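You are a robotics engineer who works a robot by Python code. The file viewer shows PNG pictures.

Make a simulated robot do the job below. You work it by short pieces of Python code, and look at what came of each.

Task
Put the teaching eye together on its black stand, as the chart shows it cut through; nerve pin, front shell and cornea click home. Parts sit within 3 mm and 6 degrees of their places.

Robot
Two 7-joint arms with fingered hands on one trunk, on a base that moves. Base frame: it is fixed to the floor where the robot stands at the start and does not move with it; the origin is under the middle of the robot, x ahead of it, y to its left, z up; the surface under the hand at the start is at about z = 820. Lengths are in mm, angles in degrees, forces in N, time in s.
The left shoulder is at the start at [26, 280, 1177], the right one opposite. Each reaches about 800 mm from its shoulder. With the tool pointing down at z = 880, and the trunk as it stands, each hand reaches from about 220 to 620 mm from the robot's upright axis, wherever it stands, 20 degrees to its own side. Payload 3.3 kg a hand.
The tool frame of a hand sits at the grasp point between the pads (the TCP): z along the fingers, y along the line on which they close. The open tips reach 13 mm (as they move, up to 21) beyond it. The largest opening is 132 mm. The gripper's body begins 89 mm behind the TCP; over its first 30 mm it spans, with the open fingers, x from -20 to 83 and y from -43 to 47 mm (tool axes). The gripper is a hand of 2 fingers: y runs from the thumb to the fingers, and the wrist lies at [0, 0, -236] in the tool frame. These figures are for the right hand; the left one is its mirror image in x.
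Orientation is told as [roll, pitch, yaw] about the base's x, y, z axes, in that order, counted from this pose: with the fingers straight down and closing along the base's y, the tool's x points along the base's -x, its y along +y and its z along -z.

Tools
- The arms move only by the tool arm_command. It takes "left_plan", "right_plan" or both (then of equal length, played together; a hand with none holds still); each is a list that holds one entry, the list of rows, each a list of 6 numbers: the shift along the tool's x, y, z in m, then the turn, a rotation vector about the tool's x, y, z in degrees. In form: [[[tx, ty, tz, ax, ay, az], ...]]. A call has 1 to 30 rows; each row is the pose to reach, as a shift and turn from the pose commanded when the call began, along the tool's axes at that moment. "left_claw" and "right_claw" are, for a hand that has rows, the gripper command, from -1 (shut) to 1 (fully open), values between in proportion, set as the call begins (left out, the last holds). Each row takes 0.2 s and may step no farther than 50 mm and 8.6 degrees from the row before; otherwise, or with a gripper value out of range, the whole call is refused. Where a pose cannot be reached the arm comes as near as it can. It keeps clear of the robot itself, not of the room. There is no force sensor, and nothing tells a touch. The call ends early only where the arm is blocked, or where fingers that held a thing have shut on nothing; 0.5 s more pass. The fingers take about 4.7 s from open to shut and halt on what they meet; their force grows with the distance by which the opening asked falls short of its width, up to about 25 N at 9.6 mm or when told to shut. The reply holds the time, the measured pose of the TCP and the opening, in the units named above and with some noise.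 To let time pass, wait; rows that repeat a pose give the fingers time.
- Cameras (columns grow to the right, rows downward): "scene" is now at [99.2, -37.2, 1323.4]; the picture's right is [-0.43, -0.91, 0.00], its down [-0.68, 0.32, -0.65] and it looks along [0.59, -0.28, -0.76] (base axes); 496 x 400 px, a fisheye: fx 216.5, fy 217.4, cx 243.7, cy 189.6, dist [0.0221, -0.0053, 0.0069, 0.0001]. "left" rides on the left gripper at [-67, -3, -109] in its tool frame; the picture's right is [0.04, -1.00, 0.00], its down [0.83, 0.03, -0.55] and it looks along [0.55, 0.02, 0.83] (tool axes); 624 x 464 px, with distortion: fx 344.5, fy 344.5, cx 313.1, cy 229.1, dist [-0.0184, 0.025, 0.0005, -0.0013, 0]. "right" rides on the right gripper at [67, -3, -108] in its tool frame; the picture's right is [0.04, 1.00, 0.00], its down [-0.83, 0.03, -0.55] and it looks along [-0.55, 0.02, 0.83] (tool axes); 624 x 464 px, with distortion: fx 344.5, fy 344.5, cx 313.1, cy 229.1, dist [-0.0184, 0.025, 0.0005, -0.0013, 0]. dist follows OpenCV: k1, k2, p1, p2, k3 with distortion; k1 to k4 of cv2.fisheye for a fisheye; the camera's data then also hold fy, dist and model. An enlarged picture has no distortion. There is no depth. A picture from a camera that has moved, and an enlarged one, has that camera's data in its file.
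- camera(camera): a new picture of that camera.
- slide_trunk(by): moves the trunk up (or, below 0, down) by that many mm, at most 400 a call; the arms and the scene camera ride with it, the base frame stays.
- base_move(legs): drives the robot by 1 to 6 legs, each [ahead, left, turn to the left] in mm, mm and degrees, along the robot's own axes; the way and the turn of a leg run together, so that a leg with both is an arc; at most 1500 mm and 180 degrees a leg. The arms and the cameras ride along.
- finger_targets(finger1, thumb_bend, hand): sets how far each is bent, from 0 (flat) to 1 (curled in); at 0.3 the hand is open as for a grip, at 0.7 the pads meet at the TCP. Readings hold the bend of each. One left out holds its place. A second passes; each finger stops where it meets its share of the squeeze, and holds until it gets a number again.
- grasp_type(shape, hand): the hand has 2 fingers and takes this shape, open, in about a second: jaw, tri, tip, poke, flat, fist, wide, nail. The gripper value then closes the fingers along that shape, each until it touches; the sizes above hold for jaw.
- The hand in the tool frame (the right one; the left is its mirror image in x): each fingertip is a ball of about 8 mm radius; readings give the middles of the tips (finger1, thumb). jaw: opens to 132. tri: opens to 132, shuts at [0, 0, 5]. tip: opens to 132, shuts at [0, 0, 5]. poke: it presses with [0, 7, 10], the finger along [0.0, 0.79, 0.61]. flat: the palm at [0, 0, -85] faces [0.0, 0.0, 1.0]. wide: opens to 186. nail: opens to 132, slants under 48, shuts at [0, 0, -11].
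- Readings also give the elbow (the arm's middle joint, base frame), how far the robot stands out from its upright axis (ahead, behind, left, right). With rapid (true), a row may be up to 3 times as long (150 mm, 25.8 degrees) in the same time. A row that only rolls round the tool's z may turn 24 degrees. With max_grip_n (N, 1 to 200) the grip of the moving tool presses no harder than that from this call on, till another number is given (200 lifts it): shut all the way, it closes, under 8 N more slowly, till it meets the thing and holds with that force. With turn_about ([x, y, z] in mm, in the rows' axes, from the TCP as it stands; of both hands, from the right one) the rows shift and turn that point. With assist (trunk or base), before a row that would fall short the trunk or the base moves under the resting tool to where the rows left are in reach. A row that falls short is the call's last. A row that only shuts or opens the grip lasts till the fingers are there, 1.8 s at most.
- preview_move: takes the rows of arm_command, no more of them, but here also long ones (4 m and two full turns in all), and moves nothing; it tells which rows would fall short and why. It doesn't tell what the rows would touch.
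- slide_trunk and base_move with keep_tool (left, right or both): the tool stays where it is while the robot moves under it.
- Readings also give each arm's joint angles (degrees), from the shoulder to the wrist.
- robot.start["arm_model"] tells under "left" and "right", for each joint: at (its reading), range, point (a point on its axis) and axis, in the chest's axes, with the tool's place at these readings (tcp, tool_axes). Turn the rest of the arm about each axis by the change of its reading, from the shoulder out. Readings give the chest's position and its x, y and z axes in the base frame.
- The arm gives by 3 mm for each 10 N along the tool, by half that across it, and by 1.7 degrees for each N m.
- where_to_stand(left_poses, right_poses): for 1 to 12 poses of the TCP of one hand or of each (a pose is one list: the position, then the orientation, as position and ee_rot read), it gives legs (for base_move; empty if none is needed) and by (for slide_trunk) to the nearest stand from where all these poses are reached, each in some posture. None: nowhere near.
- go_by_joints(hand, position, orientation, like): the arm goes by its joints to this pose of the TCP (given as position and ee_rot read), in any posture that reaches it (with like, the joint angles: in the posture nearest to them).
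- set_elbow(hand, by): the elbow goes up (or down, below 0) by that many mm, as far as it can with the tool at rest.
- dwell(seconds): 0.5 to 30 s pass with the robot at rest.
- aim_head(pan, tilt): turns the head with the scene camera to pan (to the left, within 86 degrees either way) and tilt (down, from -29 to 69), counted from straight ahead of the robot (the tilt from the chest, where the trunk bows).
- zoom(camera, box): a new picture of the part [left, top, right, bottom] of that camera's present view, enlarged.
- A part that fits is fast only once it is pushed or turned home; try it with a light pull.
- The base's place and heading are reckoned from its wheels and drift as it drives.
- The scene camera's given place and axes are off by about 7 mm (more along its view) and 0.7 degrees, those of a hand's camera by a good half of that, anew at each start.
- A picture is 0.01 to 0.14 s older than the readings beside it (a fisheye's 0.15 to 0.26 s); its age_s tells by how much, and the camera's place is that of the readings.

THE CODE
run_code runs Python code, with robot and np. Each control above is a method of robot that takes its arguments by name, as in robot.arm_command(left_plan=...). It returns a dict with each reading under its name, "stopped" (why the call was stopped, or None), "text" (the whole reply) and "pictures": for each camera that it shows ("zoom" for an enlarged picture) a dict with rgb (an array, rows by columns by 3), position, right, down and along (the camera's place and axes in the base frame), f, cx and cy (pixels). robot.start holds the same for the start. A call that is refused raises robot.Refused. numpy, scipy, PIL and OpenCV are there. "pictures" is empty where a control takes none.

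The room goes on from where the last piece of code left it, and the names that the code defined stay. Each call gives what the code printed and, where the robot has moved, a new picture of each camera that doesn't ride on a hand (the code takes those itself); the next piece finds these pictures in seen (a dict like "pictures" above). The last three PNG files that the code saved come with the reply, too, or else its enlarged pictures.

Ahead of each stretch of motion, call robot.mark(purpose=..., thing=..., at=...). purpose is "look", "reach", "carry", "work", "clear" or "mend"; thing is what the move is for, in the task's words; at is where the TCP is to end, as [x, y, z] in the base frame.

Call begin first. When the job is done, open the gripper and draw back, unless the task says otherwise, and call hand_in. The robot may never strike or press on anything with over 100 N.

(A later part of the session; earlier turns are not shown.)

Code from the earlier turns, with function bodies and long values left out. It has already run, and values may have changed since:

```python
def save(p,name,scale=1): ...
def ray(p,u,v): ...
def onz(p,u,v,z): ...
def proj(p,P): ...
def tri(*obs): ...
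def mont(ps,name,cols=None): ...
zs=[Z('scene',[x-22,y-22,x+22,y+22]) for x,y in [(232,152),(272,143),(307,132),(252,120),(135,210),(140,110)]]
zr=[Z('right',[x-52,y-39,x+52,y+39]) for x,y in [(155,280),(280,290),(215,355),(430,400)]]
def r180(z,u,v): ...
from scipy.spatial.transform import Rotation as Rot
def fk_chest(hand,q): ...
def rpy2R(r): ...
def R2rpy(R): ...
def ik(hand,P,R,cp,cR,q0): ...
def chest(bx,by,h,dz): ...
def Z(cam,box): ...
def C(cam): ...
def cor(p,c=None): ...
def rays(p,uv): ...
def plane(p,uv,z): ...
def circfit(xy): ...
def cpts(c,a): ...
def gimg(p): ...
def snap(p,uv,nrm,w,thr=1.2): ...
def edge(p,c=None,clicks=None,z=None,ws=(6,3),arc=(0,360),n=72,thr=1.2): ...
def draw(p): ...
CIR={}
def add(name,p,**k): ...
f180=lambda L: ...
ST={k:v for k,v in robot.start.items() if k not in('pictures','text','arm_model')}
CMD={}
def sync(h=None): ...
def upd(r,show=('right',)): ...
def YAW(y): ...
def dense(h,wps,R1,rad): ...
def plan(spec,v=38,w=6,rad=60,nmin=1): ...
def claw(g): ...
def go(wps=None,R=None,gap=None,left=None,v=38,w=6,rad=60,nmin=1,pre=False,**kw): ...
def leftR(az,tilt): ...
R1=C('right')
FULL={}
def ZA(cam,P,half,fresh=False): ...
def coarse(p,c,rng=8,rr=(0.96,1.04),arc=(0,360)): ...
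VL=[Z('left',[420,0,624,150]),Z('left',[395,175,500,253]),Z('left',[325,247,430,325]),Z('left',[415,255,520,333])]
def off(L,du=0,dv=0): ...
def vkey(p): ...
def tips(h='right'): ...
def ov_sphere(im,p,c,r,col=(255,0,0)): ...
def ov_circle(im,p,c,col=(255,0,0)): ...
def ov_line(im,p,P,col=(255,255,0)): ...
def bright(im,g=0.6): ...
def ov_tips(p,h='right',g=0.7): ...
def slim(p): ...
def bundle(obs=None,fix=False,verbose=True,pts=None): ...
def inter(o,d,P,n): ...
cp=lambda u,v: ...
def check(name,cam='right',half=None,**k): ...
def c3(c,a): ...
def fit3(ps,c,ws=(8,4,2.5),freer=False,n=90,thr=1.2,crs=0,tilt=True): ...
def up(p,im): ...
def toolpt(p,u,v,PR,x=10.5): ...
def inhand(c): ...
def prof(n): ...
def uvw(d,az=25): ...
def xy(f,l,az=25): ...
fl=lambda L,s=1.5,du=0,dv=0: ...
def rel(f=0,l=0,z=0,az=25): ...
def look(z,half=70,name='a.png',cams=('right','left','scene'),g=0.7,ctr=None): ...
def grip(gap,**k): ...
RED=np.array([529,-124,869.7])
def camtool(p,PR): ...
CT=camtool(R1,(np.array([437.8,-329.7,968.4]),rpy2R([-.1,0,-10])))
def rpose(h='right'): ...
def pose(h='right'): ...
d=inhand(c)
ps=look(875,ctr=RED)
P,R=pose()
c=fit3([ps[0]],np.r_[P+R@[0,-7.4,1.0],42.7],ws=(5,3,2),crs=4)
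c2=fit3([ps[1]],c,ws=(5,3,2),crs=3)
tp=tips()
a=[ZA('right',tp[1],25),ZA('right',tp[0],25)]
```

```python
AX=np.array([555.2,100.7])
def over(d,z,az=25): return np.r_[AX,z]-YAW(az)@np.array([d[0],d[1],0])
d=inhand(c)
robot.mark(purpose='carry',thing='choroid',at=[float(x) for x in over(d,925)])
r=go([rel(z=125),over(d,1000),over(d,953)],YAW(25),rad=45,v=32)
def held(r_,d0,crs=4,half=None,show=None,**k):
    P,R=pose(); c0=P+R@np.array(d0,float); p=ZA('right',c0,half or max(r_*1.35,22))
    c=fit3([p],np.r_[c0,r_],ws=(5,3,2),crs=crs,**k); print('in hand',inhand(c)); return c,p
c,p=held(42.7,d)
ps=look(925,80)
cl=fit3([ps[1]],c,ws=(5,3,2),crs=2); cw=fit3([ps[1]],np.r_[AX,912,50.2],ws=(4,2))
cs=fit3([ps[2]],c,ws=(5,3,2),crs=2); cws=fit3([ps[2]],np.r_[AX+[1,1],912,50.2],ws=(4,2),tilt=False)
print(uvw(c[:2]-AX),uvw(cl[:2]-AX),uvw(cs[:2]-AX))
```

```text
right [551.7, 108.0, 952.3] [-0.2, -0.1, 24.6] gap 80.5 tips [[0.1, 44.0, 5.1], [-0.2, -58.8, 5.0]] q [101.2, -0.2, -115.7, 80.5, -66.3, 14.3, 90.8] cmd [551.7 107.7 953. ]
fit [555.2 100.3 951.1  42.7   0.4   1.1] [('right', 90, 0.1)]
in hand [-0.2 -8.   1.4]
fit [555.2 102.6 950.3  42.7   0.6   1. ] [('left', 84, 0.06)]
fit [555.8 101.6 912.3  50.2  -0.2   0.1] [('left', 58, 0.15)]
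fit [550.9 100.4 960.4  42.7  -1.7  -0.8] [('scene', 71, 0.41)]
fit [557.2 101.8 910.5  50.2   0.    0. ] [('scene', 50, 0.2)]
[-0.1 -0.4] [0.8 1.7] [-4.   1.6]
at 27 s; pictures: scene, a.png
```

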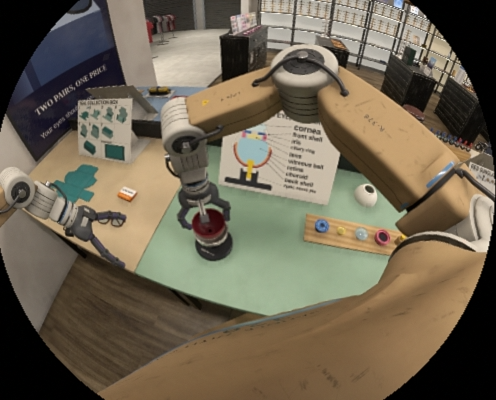

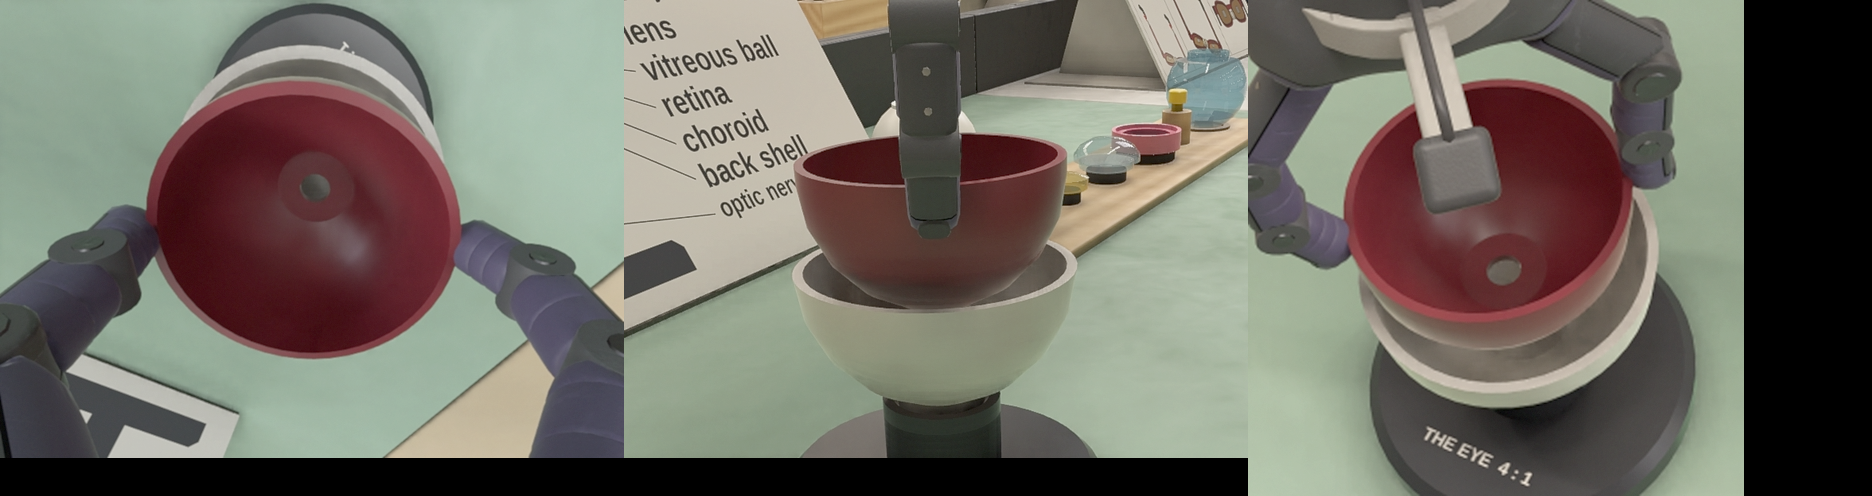

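```python
cwr=fit3([ps[0]],np.r_[AX,912.3,50.2],ws=(4,2),tilt=False); print(uvw(c[:2]-cwr[:2]))
r=go([rel(0.2,0,-27.6)],v=6)
ps=look(915,70)
c,p=held(42.7,d,crs=2)
cl=fit3([ps[1]],c,ws=(5,3,2),crs=2); cw=fit3([ps[1]],np.r_[AX,912,50.2],ws=(4,2))
```

```text
fit [555.9  99.6 911.9  50.2   0.    0. ] [('right', 42, 0.2)]
[-0.3  0.8]
right [550.9, 106.9, 925.8] [-0.3, -0.1, 24.6] gap 80.5 tips [[0.1, 44.0, 5.1], [-0.2, -58.8, 5.0]] q [97.7, -0.7, -117.3, 78.7, -64.6, 12.0, 89.9] cmd [551.9 107.8 925.4]
fit [555.8  98.4 924.8  42.7   0.4   0.9] [('right', 90, 0.09)]
in hand [-0.2 -8.   1.4]
fit [554.9 101.6 924.5  42.7   0.6   0.9] [('left', 83, 0.09)]
fit [555.8 101.8 912.1  50.2   0.3   0.2] [('left', 54, 0.24)]
at 29 s; pictures: scene, a.png
```

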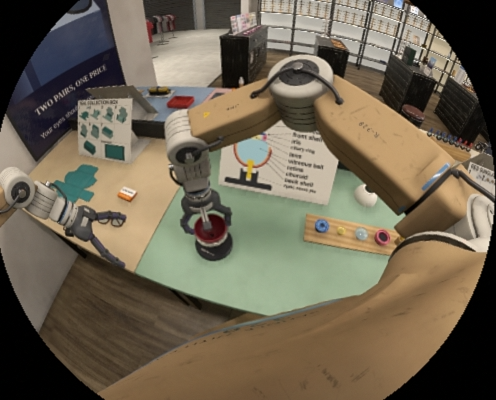

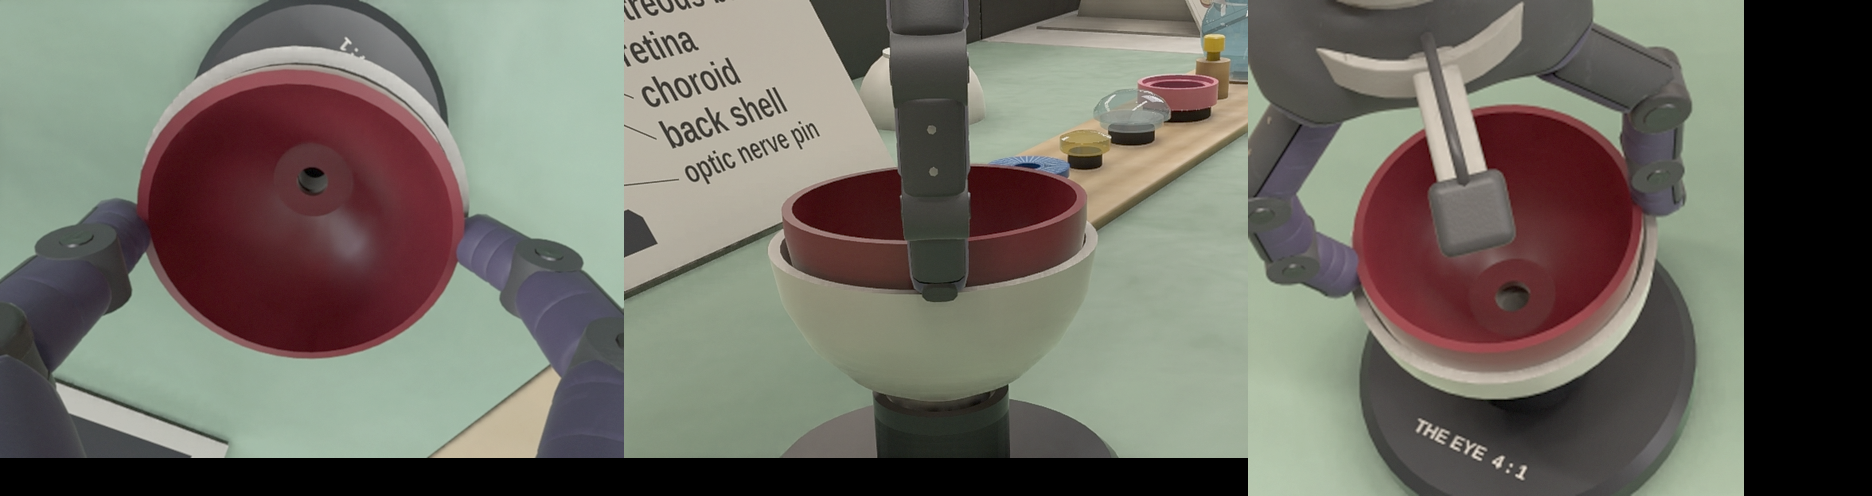

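```python
robot.mark(purpose='clear',thing='choroid',at=[552,108,965])
grip(112)
ps=look(910,70)
for p in ps: c=fit3([p],np.r_[AX,918.2,42.7],ws=(5,3,2),crs=3)
ph=look(872,14,name='b.png',cams=('right','scene'))
```

```text
right [550.7, 106.7, 925.5] [-0.3, -0.1, 24.6] gap 112.8 tips [[-0.1, 64.8, 5.3], [0.1, -64.8, 4.5]] q [97.7, -0.6, -117.2, 78.8, -64.6, 11.9, 90.0] cmd [551.9 107.8 925.4]
fit [555.8  98.9 918.6  42.7  -0.1   0.2] [('right', 90, 0.08)]
fit [554.9 102.1 918.3  42.7   0.1   0.2] [('left', 78, 0.05)]
fit [555.7 101.1 918.1  42.7  -0.   -0.1] [('scene', 86, 0.07)]
at 30 s; pictures: scene, a.png, b.png
```

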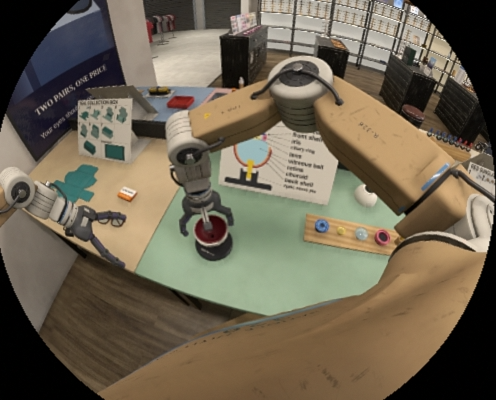

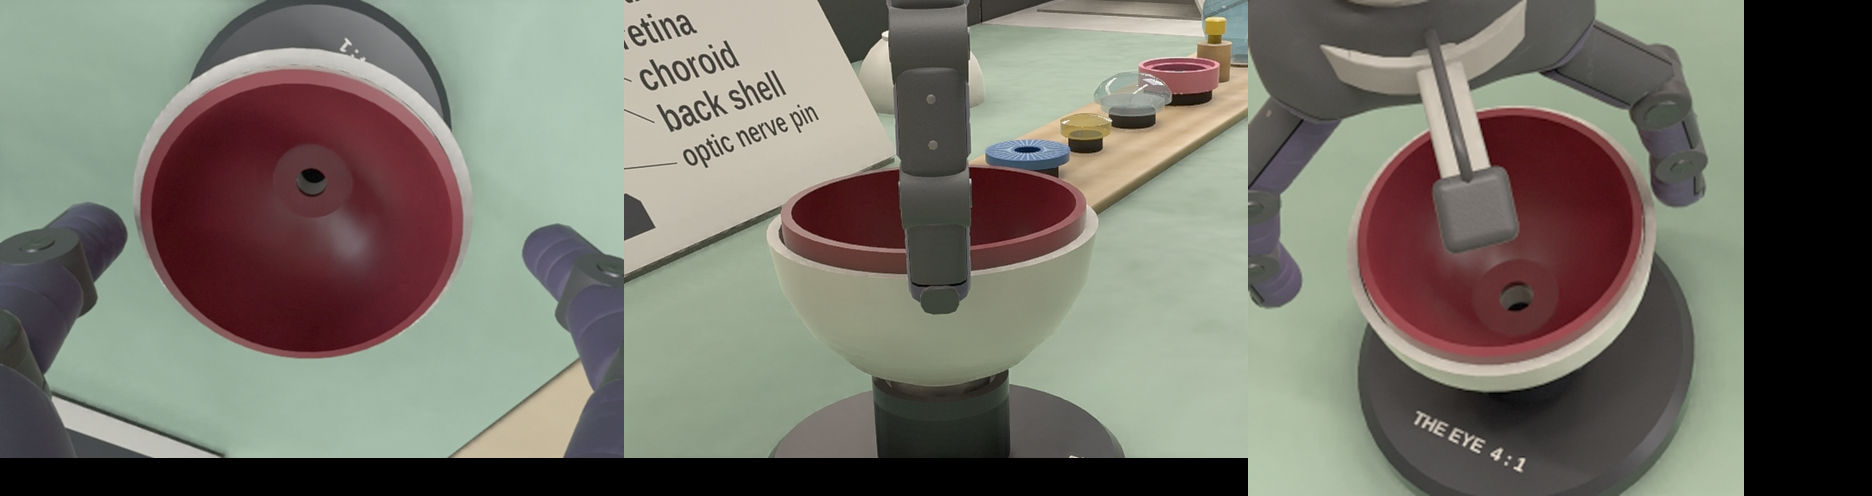

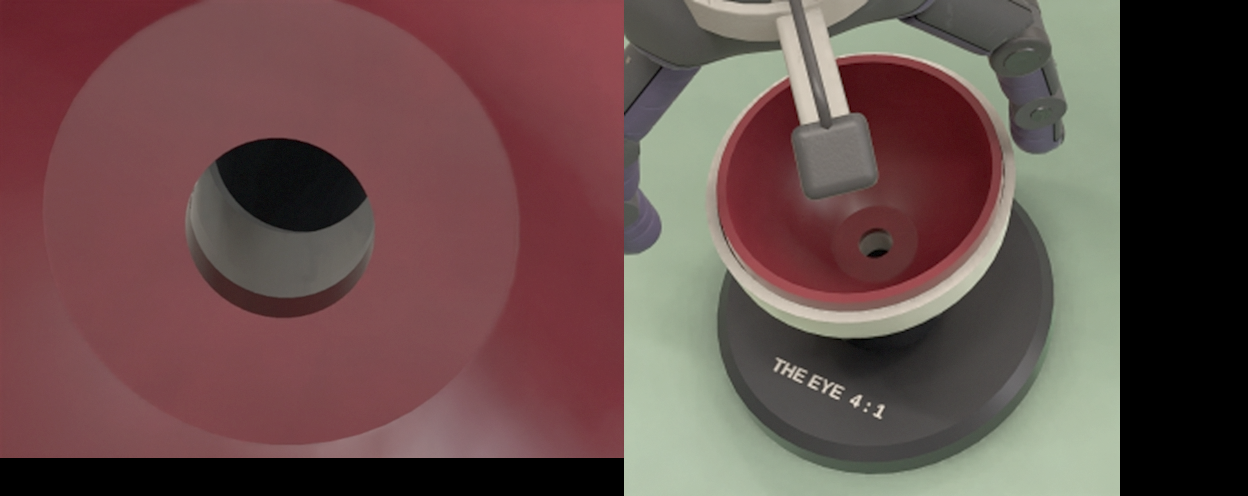

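```python
CMD['right']=(CMD['right'][0]+[-0.7,-0.5,0],rpy2R([-0.25,-0.1,24.6]))
ORA=np.array([383.2,-504.5,872.8])
wp=[rel(z=45),[600,-170,965],[570,-430,955],ORA+[0,0,70],ORA+[0,0,1.8]]
go(wp,YAW(10),rad=45,v=45,pre=True)
```

```text
21 right hand would fall short: row 11, 12, 13, 14, 15, 16, 17, 18, 19, 20, 21 (row 11: joint 3, 5 at its end (1 is at the shoulder); short by 11.0 mm and 0.0 degrees; another posture of the arm reaches the last pose; with assist the robot looks for a place from which the rows are in reach)
right fingertips at the last pose, as now bent (base frame): [[374.0, -442.0, 869.0], [397.0, -569.0, 869.0]]
at 30 s; pictures: scene
```

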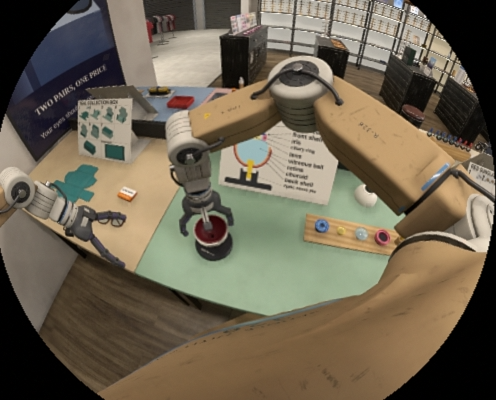

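```python
def pv(wp,R,**k):
    a,end=plan({'right':(wp,R)},**k); t=robot.preview_move(**a)['text'].split('\n')[0]; print(len(a['right_plan'][0]),t[:230])
for wp in [[rel(z=40),[560,-60,960],[570,-250,905],[550,-430,900],ORA+[0,0,35],ORA+[0,0,1.8]],
           [rel(z=40),[640,-100,960],[690,-300,920],[640,-500,925],[480,-600,925],ORA+[0,0,40],ORA+[0,0,1.8]],
           [rel(z=40),[540,-60,960],[520,-250,880],[500,-400,890],ORA+[0,0,35],ORA+[0,0,1.8]],
           [rel(z=40),[600,-100,960],[612,-545,930],[612,-545,880]],
           [rel(z=40),[600,-100,960],[605,-630,950],[605,-630,880]],
           [rel(z=40),[650,-150,960],[824,-452,920],[824,-452,838]]]:
    pv(wp,YAW(10),v=45,rad=45)
```

```text
20 every row is in reach
25 every row is in reach
19 every row is in reach
19 every row is in reach
21 right hand would fall short: row 11, 12, 13, 14, 15, 16, 17, 18, 19, 20, 21 (row 11: joint 5 at its end (1 is at the shoulder); short by 9.0 mm and 0.0 degrees; another posture of the arm reaches the last pose; with assist the rob
19 every row is in reach
at 30 s; pictures: scene
```

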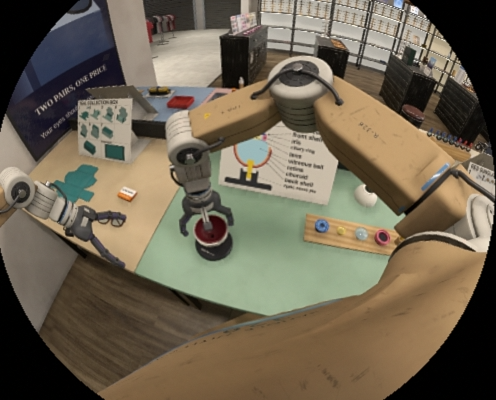

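```python
robot.mark(purpose='reach',thing='retina',at=[383,-504.5,874.6])
wp=[rel(z=40),[555,-60,955],[560,-250,900],[535,-425,897],ORA+[0,0,38],ORA+[0,0,1.8]]
pv(wp,YAW(10),v=45,rad=40)
r=go(wp,YAW(10),rad=40,v=45,gap=102,max_grip_n=8)
print(r['chest position'],r['right_elbow'])
ps=look(875,ctr=ORA,cams=('right','left'))
P,R=pose()
c,p=held(39,R.T@(ORA-P),crs=5)
```

```text
20 every row is in reach
right [385.2, -504.5, 873.2] [0.2, 0.2, 10.5] gap 101.0 tips [[0.7, 58.3, 4.9], [0.2, -58.9, 5.4]] q [68.6, 141.4, -133.4, 127.6, -32.3, -15.0, -5.6] cmd [ 383.2 -504.5  874.6]
[169.6, -49.4, 1285.8] [282.6, -547.1, 1348.7]
fit [ 383.4 -504.   873.5   39.    -0.1    0.2] [('right', 87, 0.11)]
in hand [1.3 2.7 1.1]
at 35 s; pictures: scene, a.png
```

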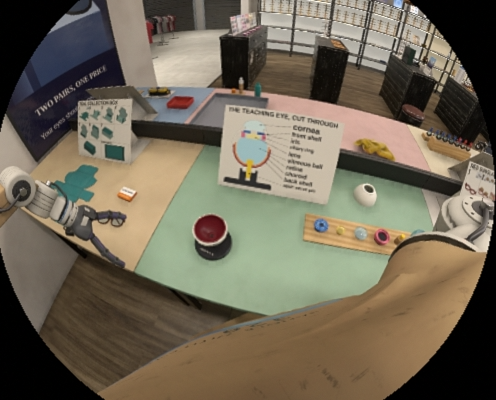

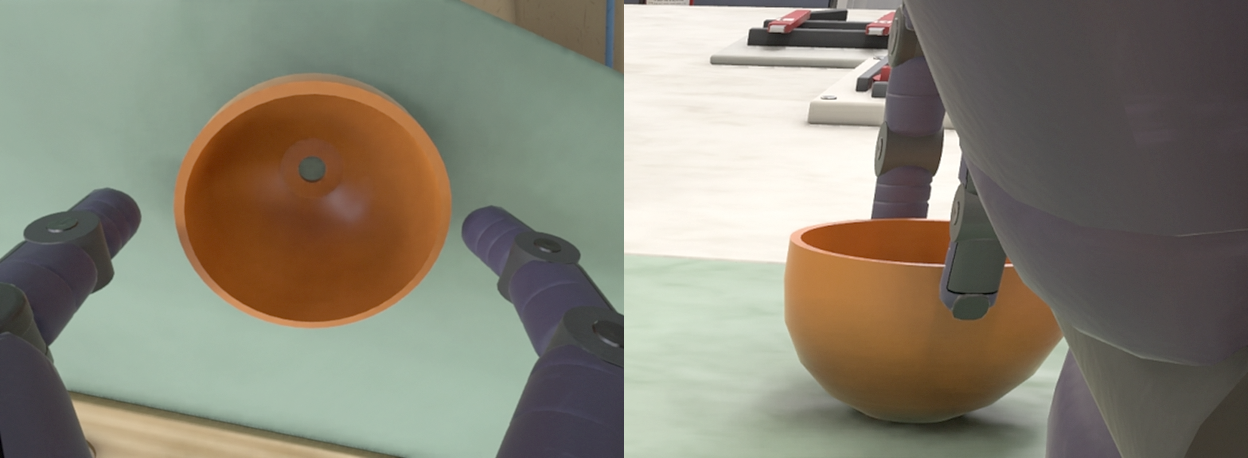

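```python
def relt(d):
    P,R=CMD['right']; return P+R@np.array(d,float)
def closeon(d,gap,**k):
    P,R=CMD['right']; row=[d[0]/1000,d[1]/1000,d[2]/1000,0,0,0]
    r=robot.arm_command(right_plan=[[[float(x) for x in row]]*k.pop('n',3)],right_claw=claw(gap),**k); CMD['right']=(relt(d),R); return upd(r)
closeon([1.3,2.9,-0.8],72,n=4)
ps=look(875,ctr=ORA,cams=('right','left'))
c,p=held(39,[0,0,2],crs=6); print(ST['right_bend'])
```

```text
right [383.1, -503.4, 875.6] [0.2, 0.2, 10.5] gap 75.1 tips [[-0.3, 43.6, 5.2], [0.8, -51.8, 4.5]] q [66.9, 140.5, -134.1, 128.2, -30.0, -15.2, -5.3] cmd [ 381.4 -501.9  875.4]
fit [ 384.  -507.8  874.    39.     0.7    0.5] [('right', 82, 0.1)]
in hand [ 0.2 -4.6  1.5]
[0.49, 0.45]
at 37 s; pictures: scene, a.png
```

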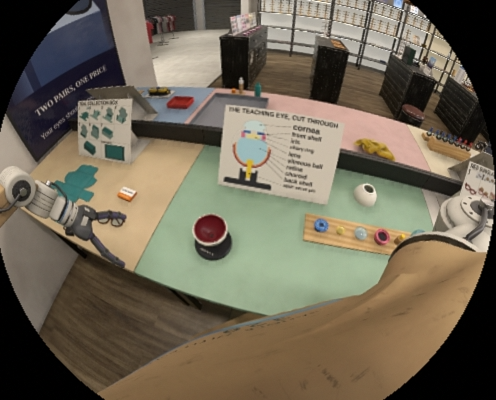

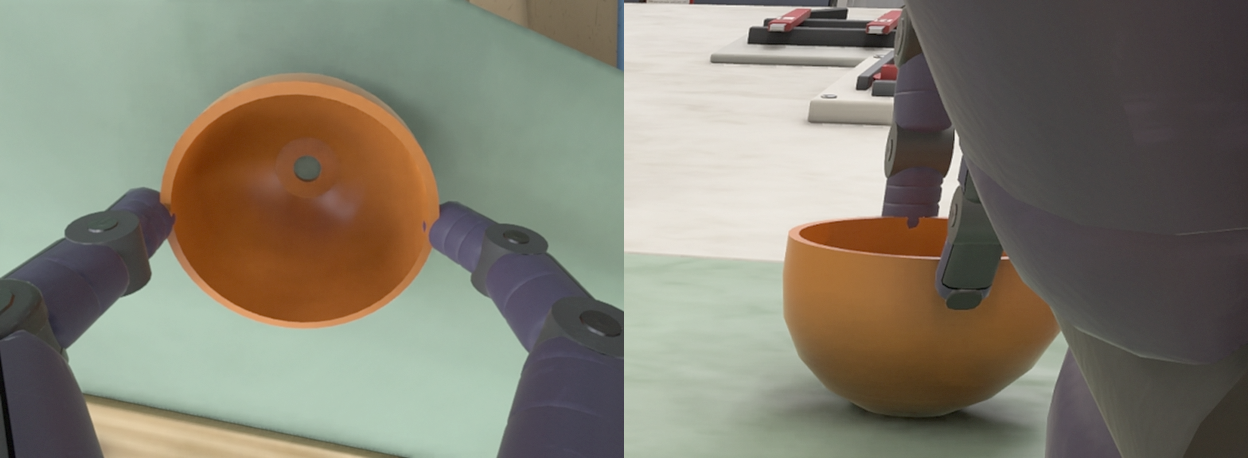

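```python
d=inhand(c)
wp=[rel(z=36),[530,-420,910],[550,-240,915],[555,-20,1000],over(d,1005),over(d,960)]
pv(wp,YAW(25),v=40,rad=45)
```

```text
22 every row is in reach
at 37 s; pictures: scene
```

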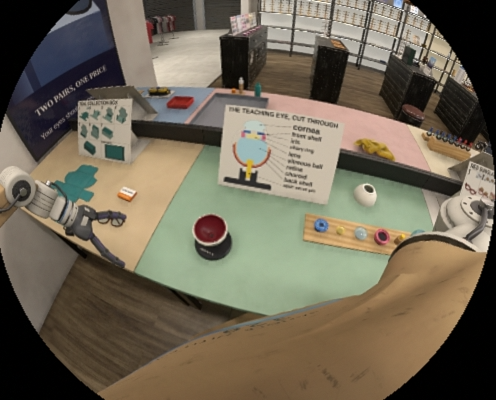

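```python
robot.mark(purpose='carry',thing='retina',at=[float(x) for x in over(d,931)])
r=go(wp,YAW(25),v=40,rad=45)
c,p=held(39,d)
ps=look(930,80)
cwr=fit3([ps[0]],np.r_[AX,912.3,50.2],ws=(6,3,2),tilt=False)
cl=fit3([ps[1]],c,ws=(5,3,2),crs=3); cw=fit3([ps[1]],np.r_[AX,918.3,42.7],ws=(4,2),tilt=False)
print(uvw(c[:2]-cwr[:2]),uvw(cl[:2]-cw[:2]),uvw(c[:2]-AX))
mont([up(p,draw(p)) for p in ps],'a.png')
```

```text
right [552.7, 105.2, 960.2] [0.1, 0.2, 25.1] gap 74.8 tips [[-0.3, 43.6, 5.2], [0.8, -51.8, 4.5]] q [102.8, 1.0, -115.9, 82.4, -65.8, 15.4, 91.0] cmd [553.4 104.9 960. ]
fit [554.9 100.2 958.8  39.    0.4   1. ] [('right', 85, 0.09)]
in hand [ 0.2 -4.7  1.5]
fit [556.2 100.7 913.1  50.2   0.    0. ] [('right', 46, 0.18)]
fit [554.3 100.8 957.8  39.    0.6   0.9] [('left', 77, 0.08)]
fit [555.1 100.6 918.2  42.7   0.    0. ] [('left', 61, 0.14)]
[-1.3  0.1] [-0.6  0.6] [-0.5 -0.4]
at 42 s; pictures: scene, a.png
```

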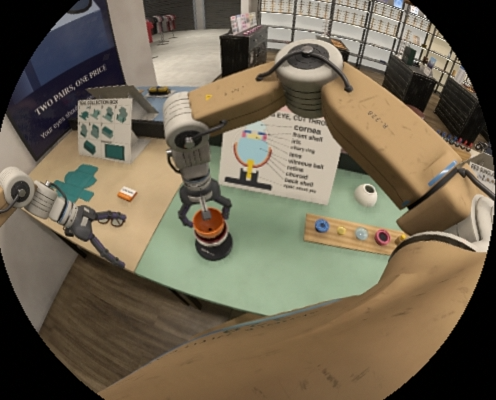

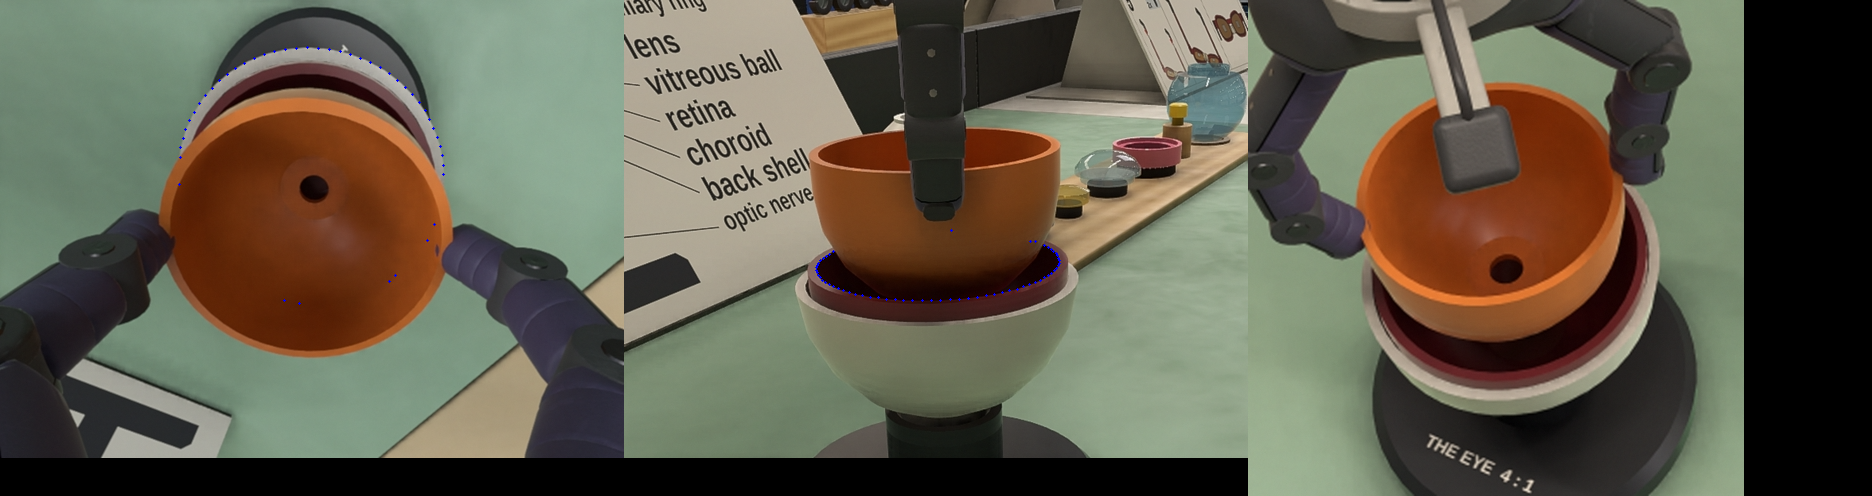

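```python
r=go([rel(1.2,0.2,-28.4)],v=6)
c,p=held(39,d,crs=2)
pl=ZA('left',np.r_[AX,920],70); cl=fit3([pl],c,ws=(5,3,2),crs=3); cw=fit3([pl],np.r_[AX,912.3,50.2],ws=(4,2),tilt=False)
e=uvw(cl[:2]-cw[:2]); print(e)
if abs(e[0])<1.5 and np.hypot(c[4],c[5])<2.5:
    robot.mark(purpose='clear',thing='retina',at=[553,105,970])
    grip(100)
ps=look(915,65)
for p in ps: c=fit3([p],np.r_[AX,924.2,39],ws=(5,3,2),crs=3)
ph=look(875,14,name='b.png',cams=('right','scene'))
```

```text
right [554.7, 106.3, 930.7] [-0.1, 0.2, 25.0] gap 74.8 tips [[-0.3, 43.6, 5.2], [0.8, -51.8, 4.5]] q [99.1, -0.1, -117.7, 79.3, -64.0, 13.5, 89.4] cmd [554.4 105.6 931.6]
fit [557.4 100.9 931.5  39.    0.5   0.5] [('right', 85, 0.09)]
in hand [ 0.2 -4.7  1.6]
fit [556.1 102.7 930.7  39.    0.7   0.6] [('left', 80, 0.06)]
fit [555.4 101.3 912.6  50.2   0.    0. ] [('left', 64, 0.28)]
[1.2 1. ]
right [554.7, 106.3, 931.1] [-0.1, 0.2, 25.0] gap 99.8 tips [[0.3, 56.8, 5.4], [0.1, -58.9, 4.7]] q [99.1, 0.0, -117.7, 79.3, -64.0, 13.4, 89.5] cmd [554.4 105.6 931.6]
fit [556.4 100.1 925.2  39.   -0.1   0.2] [('right', 90, 0.08)]
fit [555.2 102.  924.3  39.    0.1   0.2] [('left', 80, 0.05)]
fit [556.2 101.6 924.   39.    0.   -0.2] [('scene', 86, 0.08)]
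at 45 s; pictures: scene, a.png, b.png
```

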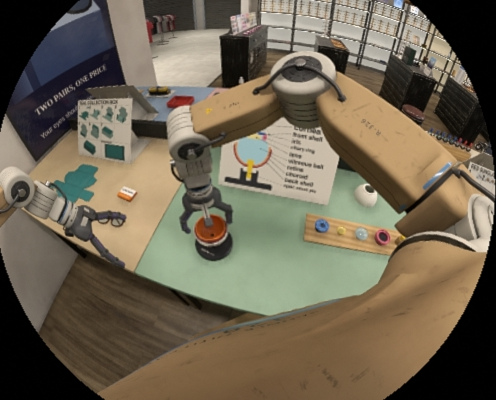

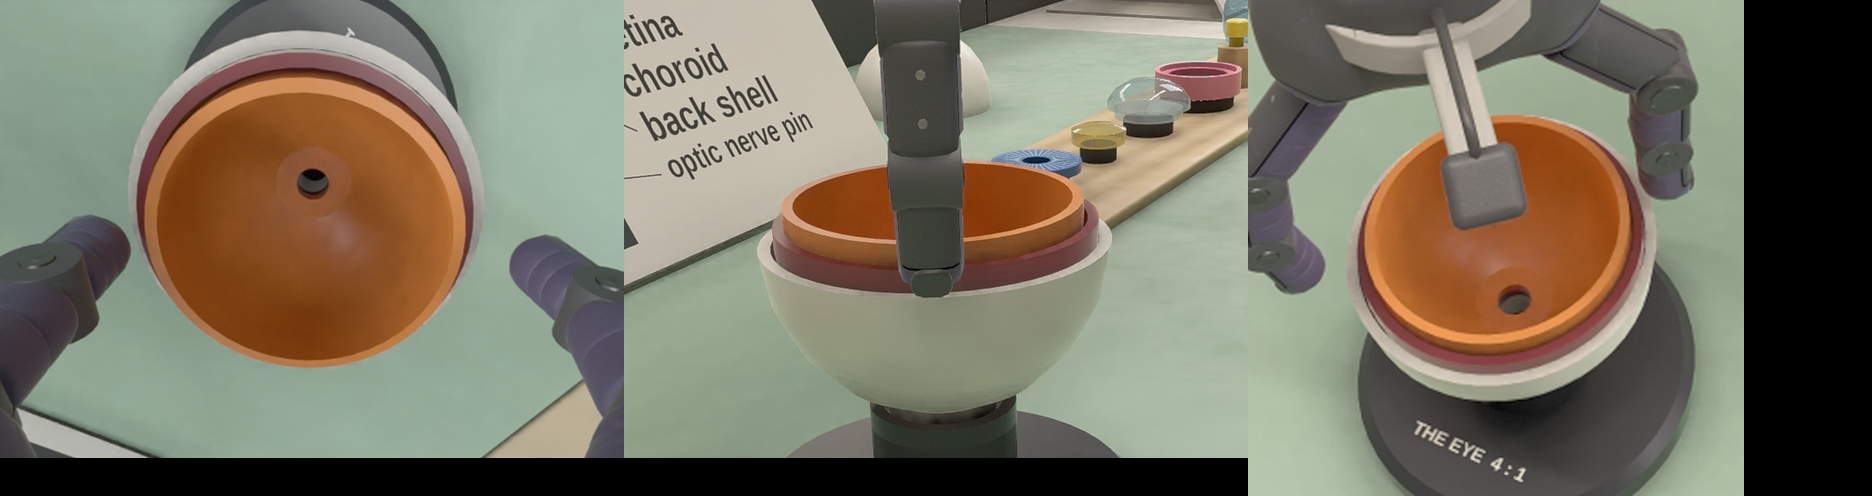

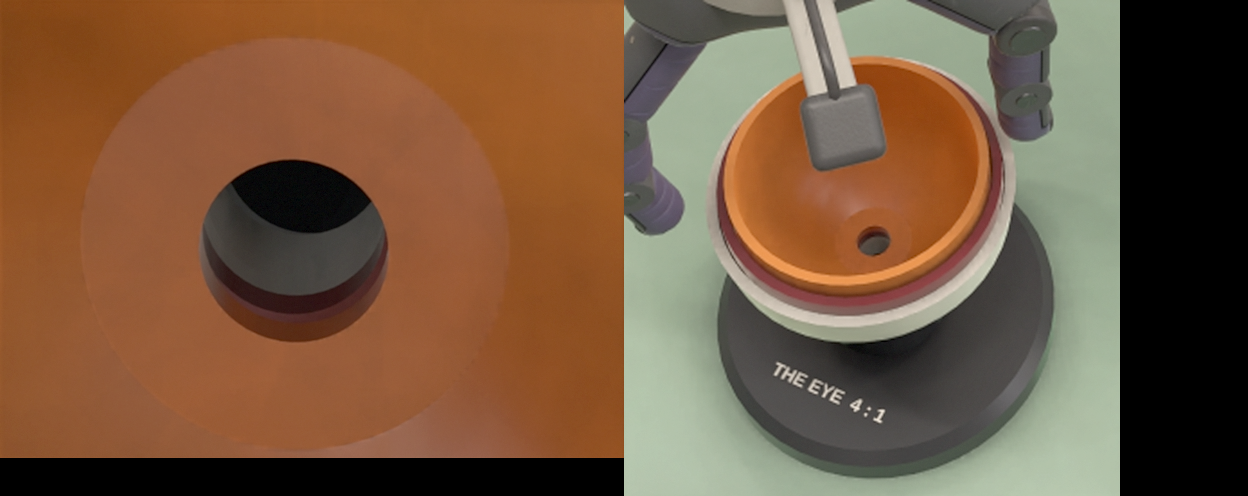

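```python
A=np.array([CIR[n][:2] for n in ['stand_h','red_i','iris_i','ring_i','front_i','orange_i']])
B=np.array([[555.3,101.1],[529,-124.3],[657.2,-244],[626.1,-472.2],[825.5,-452.2],[383.3,-504.3]])
Hm=(A-A.mean(0)).T@(B-B.mean(0)); th=np.arctan2(Hm[0,1]-Hm[1,0],Hm[0,0]+Hm[1,1]); R2=np.array([[np.cos(th),-np.sin(th)],[np.sin(th),np.cos(th)]])
def new(P): return np.r_[R2@(np.array(P[:2])-A.mean(0))+B.mean(0),P[2:]]
print(np.degrees(th),[new(a_)-b_ for a_,b_ in zip(A,B)])
X,e=tri((cor(zs[2]),1157-992,254),r180(cor(zr[0]),459,171),(cor(VL[3]),939-624,772-458)); print('pin top',new(X),e); PIN=new(X)
X,e=tri((cor(zs[2]),1333-992,168),(cor(VL[3]),896-624,878-458)); print('ball top',new(X),e); BALL=new(X)
X,e=tri((cor(zs[0]),339,228),r180(cor(zr[1]),915-624,220)); print('lens',new(X),e); LENS=new(X)
X,e=tri((cor(zs[1]),646-496,266),r180(cor(zr[1]),1180-624,238)); print('cornea',new(X),e); COR=new(X)
pp=[ZA('left',PIN-[0,0,5],45),ZA('scene',PIN,45),ZA('left',(LENS+COR)/2,45),ZA('scene',(LENS+COR)/2,70)]
ims=[]
for p in pp:
    im=p['rgb'].copy(); ov_circle(im,p,[*PIN,7]); ov_circle(im,p,[*BALL,18]); ov_circle(im,p,[*LENS,16]); ov_circle(im,p,[*COR,26]); ims.append(up(p,im))
mont(ims,'a.png',2)
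```

```text
-0.6458633378556266 [array([ 0.4, -0.1]), array([-0. , -0.1]), array([-0.1, -0.3]), array([0.1, 0.2]), array([-0.3,  0.6]), array([-0.1, -0.2])]
pin top [ 618.3 -546.1  874.7] [np.float64(0.20933471607530285), np.float64(0.23187597993049353), np.float64(0.4393727319837365)]
ball top [ 610.4 -627.6  898.5] [np.float64(0.21218954138500937), np.float64(0.21218954138519758)]
lens [ 643.8 -312.6  844.5] [np.float64(0.05997860785206637), np.float64(0.05997860785241699)]
cornea [ 632.1 -385.2  851.5] [np.float64(0.25994574787267877), np.float64(0.2599457478724503)]
at 45 s; pictures: a.png
```

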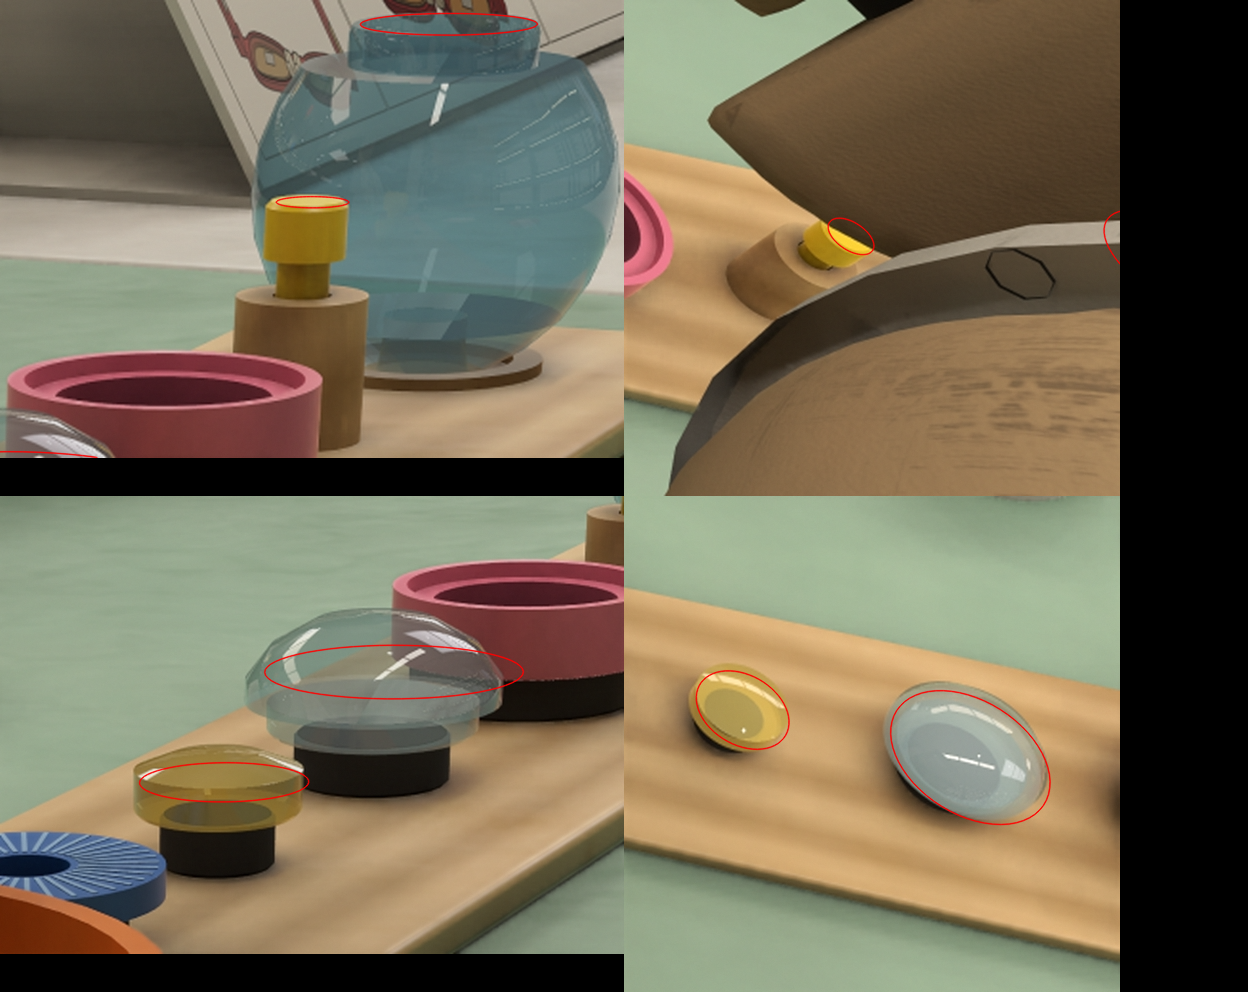

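```python
CMD['right']=(np.array([554.7,106.2,931.2]),rpy2R([0,0.1,25]))
PIN=np.array([619,-545.8,874.4])
wp=[rel(z=35),[580,-80,955],[600,-300,920],PIN+[0,0,48],PIN+[0,0,0.5]]
pv(wp,YAW(55),v=45,rad=40)
```

```text
19 every row is in reach
at 45 s; pictures: scene
```

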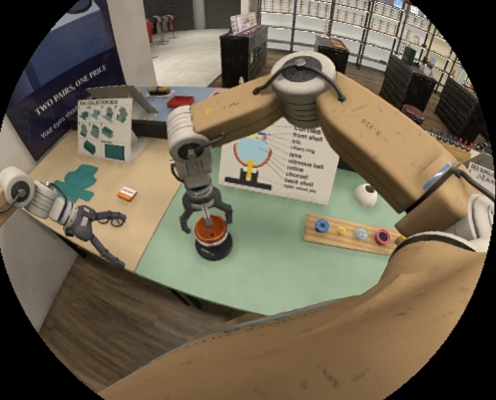

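```python
go([rel(z=24)],nmin=2)
robot.mark(purpose='reach',thing='nerve pin',at=[619,-546,875])
r=go([[580,-80,962]]+wp[2:],YAW(55),v=45,rad=40,gap=32,max_grip_n=8)
ps=look(885,45,ctr=PIN,cams=('right','left'))
c,p=held(7,[0,0,0.5],crs=5,tilt=False)
mont([draw(p),C('right')],'b.png'); print(ST['right_bend'])
```

```text
right [555.0, 106.1, 955.9] [0.0, 0.2, 25.0] gap 100.5 tips [[0.3, 56.8, 5.4], [0.8, -57.6, 4.8]] q [102.0, 0.8, -115.7, 81.1, -66.2, 15.1, 90.1] cmd [554.7 106.2 955.2]
right [620.0, -545.7, 871.3] [-0.1, -0.2, 55.1] gap 32.4 tips [[0.0, 23.3, 5.7], [-0.2, -23.9, 5.5]] q [79.4, 108.0, -113.5, 86.9, -55.8, 5.2, -41.1] cmd [ 619.  -545.8  874.9]
fit [ 619.5 -544.7  877.9    7.     0.     0. ] [('right', 72, 0.53)]
in hand [ 1.9  2.3 -3.4]
[0.61, 0.6]
at 50 s; pictures: scene, a.png, b.png
```

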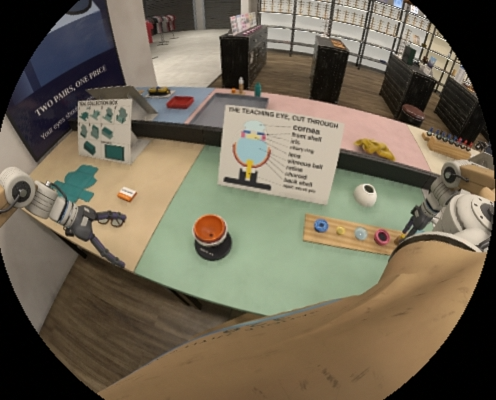

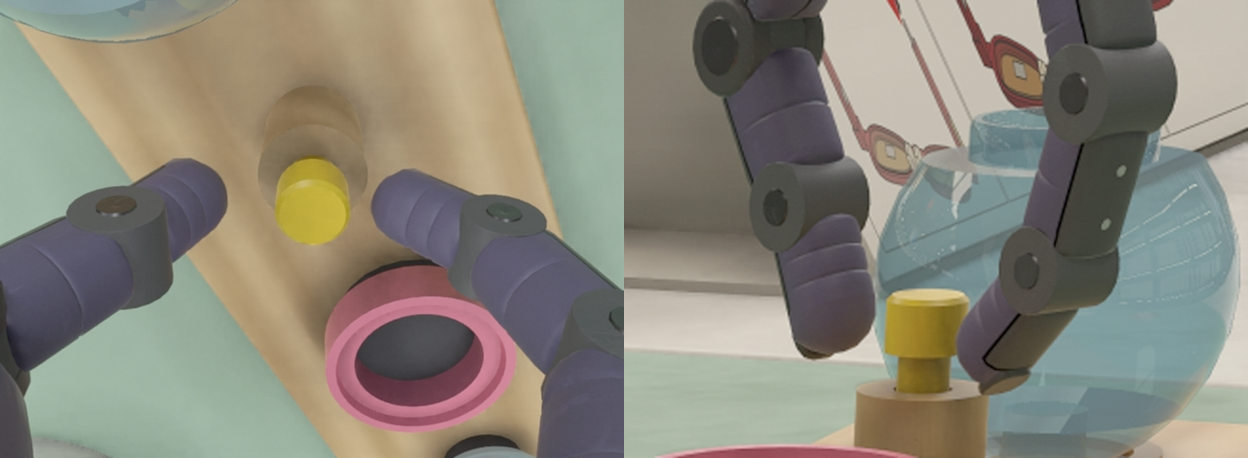

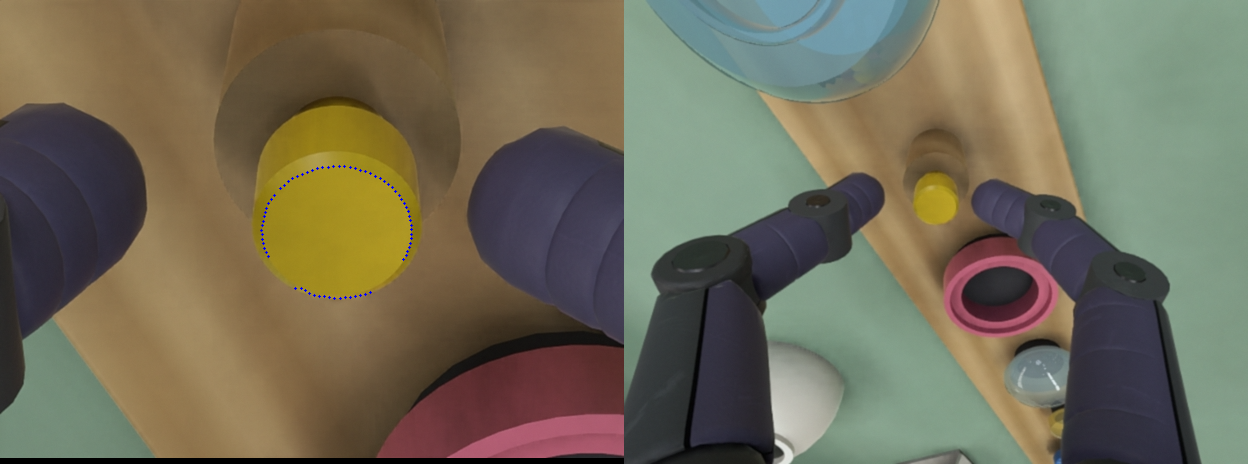

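```python
PR=pose(); pf=FULL['right'][1]
print('DIP',toolpt(ps[0],501,211,PR),toolpt(ps[0],116,205,PR),'PIP',toolpt(pf,1127-624,272,PR,12),toolpt(pf,695-624,256,PR,12))
H,W=ps[1]['rgb'].shape[:2]
for nm,(ul,vl),(pp_,ur,vr) in [('DIP f',(1027-624,270),(ps[0],501,211)),('DIP t',(775-624,207),(ps[0],116,205)),('PIP f',(1073-624,93),(pf,1127-624,272)),('PIP t',(715-624,47),(pf,695-624,256))]:
    X,e=tri((cor(ps[1]),W-1-ul,H-1-vl),(cor(pp_),ur,vr)); print(nm,PR[1].T@(X-PR[0]),np.round(e,1))
print(PR[0])
```

```text
DIP [ 10.5  37.3 -13.4] [ 10.5 -33.1 -17.1] PIP [ 12.   46.  -46.6] [ 12.  -51.4 -46.5]
DIP f [ 2.5 36.8 -6.1] [5.2 5.2]
DIP t [  1.8 -39.5  -8.2] [4. 4.]
PIP f [  1.3  47.9 -39.2] [5.8 5.8]
PIP t [  1.3 -62.4 -37. ] [2.6 2.6]
[ 622.5 -544.4  874.5]
at 50 s; pictures: none, as the robot has not moved
```

```python
closeon([1.8,3.0,-4.5],2,n=5)
ps=look(880,40,ctr=PIN,cams=('right','left'))
c,p=held(7,[0,-0.7,1.1],crs=4,tilt=False); print(ST['right_bend'])
save(draw(p),'b.png')
```

```text
right [617.2, -545.5, 876.8] [0.0, -0.2, 55.1] gap 14.0 tips [[0.4, 13.1, 4.6], [-0.5, -14.1, 3.8]] q [79.1, 109.1, -112.1, 88.3, -57.0, 4.7, -41.1] cmd [ 615.5 -545.6  879.4]
fit [ 618.5 -546.9  878.1    7.     0.     0. ] [('right', 65, 0.5)]
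in hand [ 0.6 -0.  -0.2]
[0.67, 0.66]
at 52 s; pictures: scene, a.png, b.png
```

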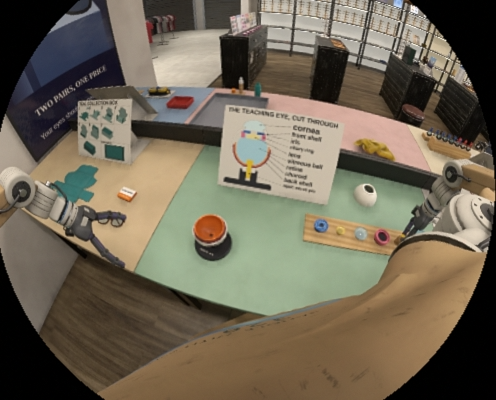

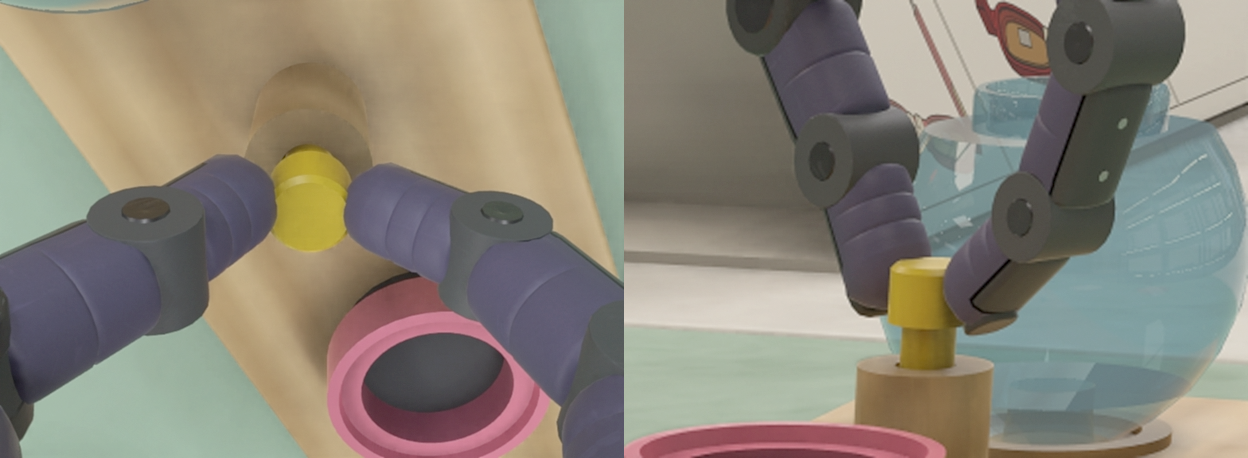

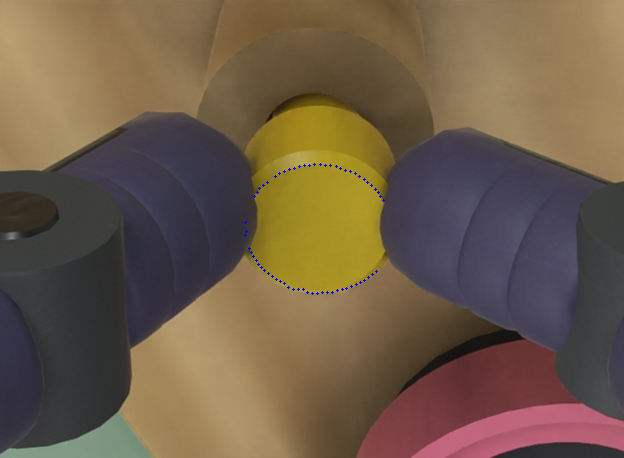

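```python
d=inhand(c)
wp=[rel(z=56),[600,-300,925],[575,-60,985],over(d,1000),over(d,962)]
pv(wp,YAW(25),v=40,rad=22)
robot.mark(purpose='carry',thing='nerve pin',at=[556,101,914])
r=go([rel(z=38)],v=14)
wp=[[612,-490,925]]+wp[1:]
pv(wp,YAW(25),v=45,rad=40)
c,p=held(7,d,crs=3,tilt=False)
ps=look(895,40,ctr=PIN,cams=('right','left'))
```

```text
21 every row is in reach
right [617.0, -545.8, 916.7] [0.0, -0.2, 55.1] gap 11.3 tips [[-1.2, 14.1, 5.2], [-0.4, -12.5, 4.6]] q [77.1, 112.7, -101.1, 91.6, -66.1, 4.6, -41.7] cmd [ 615.5 -545.6  917.4]
18 every row is in reach
fit [ 617.3 -545.5  917.3    7.     0.     0. ] [('right', 61, 0.38)]
in hand [ 0.9  0.5 -0.1]
at 53 s; pictures: scene, a.png
```

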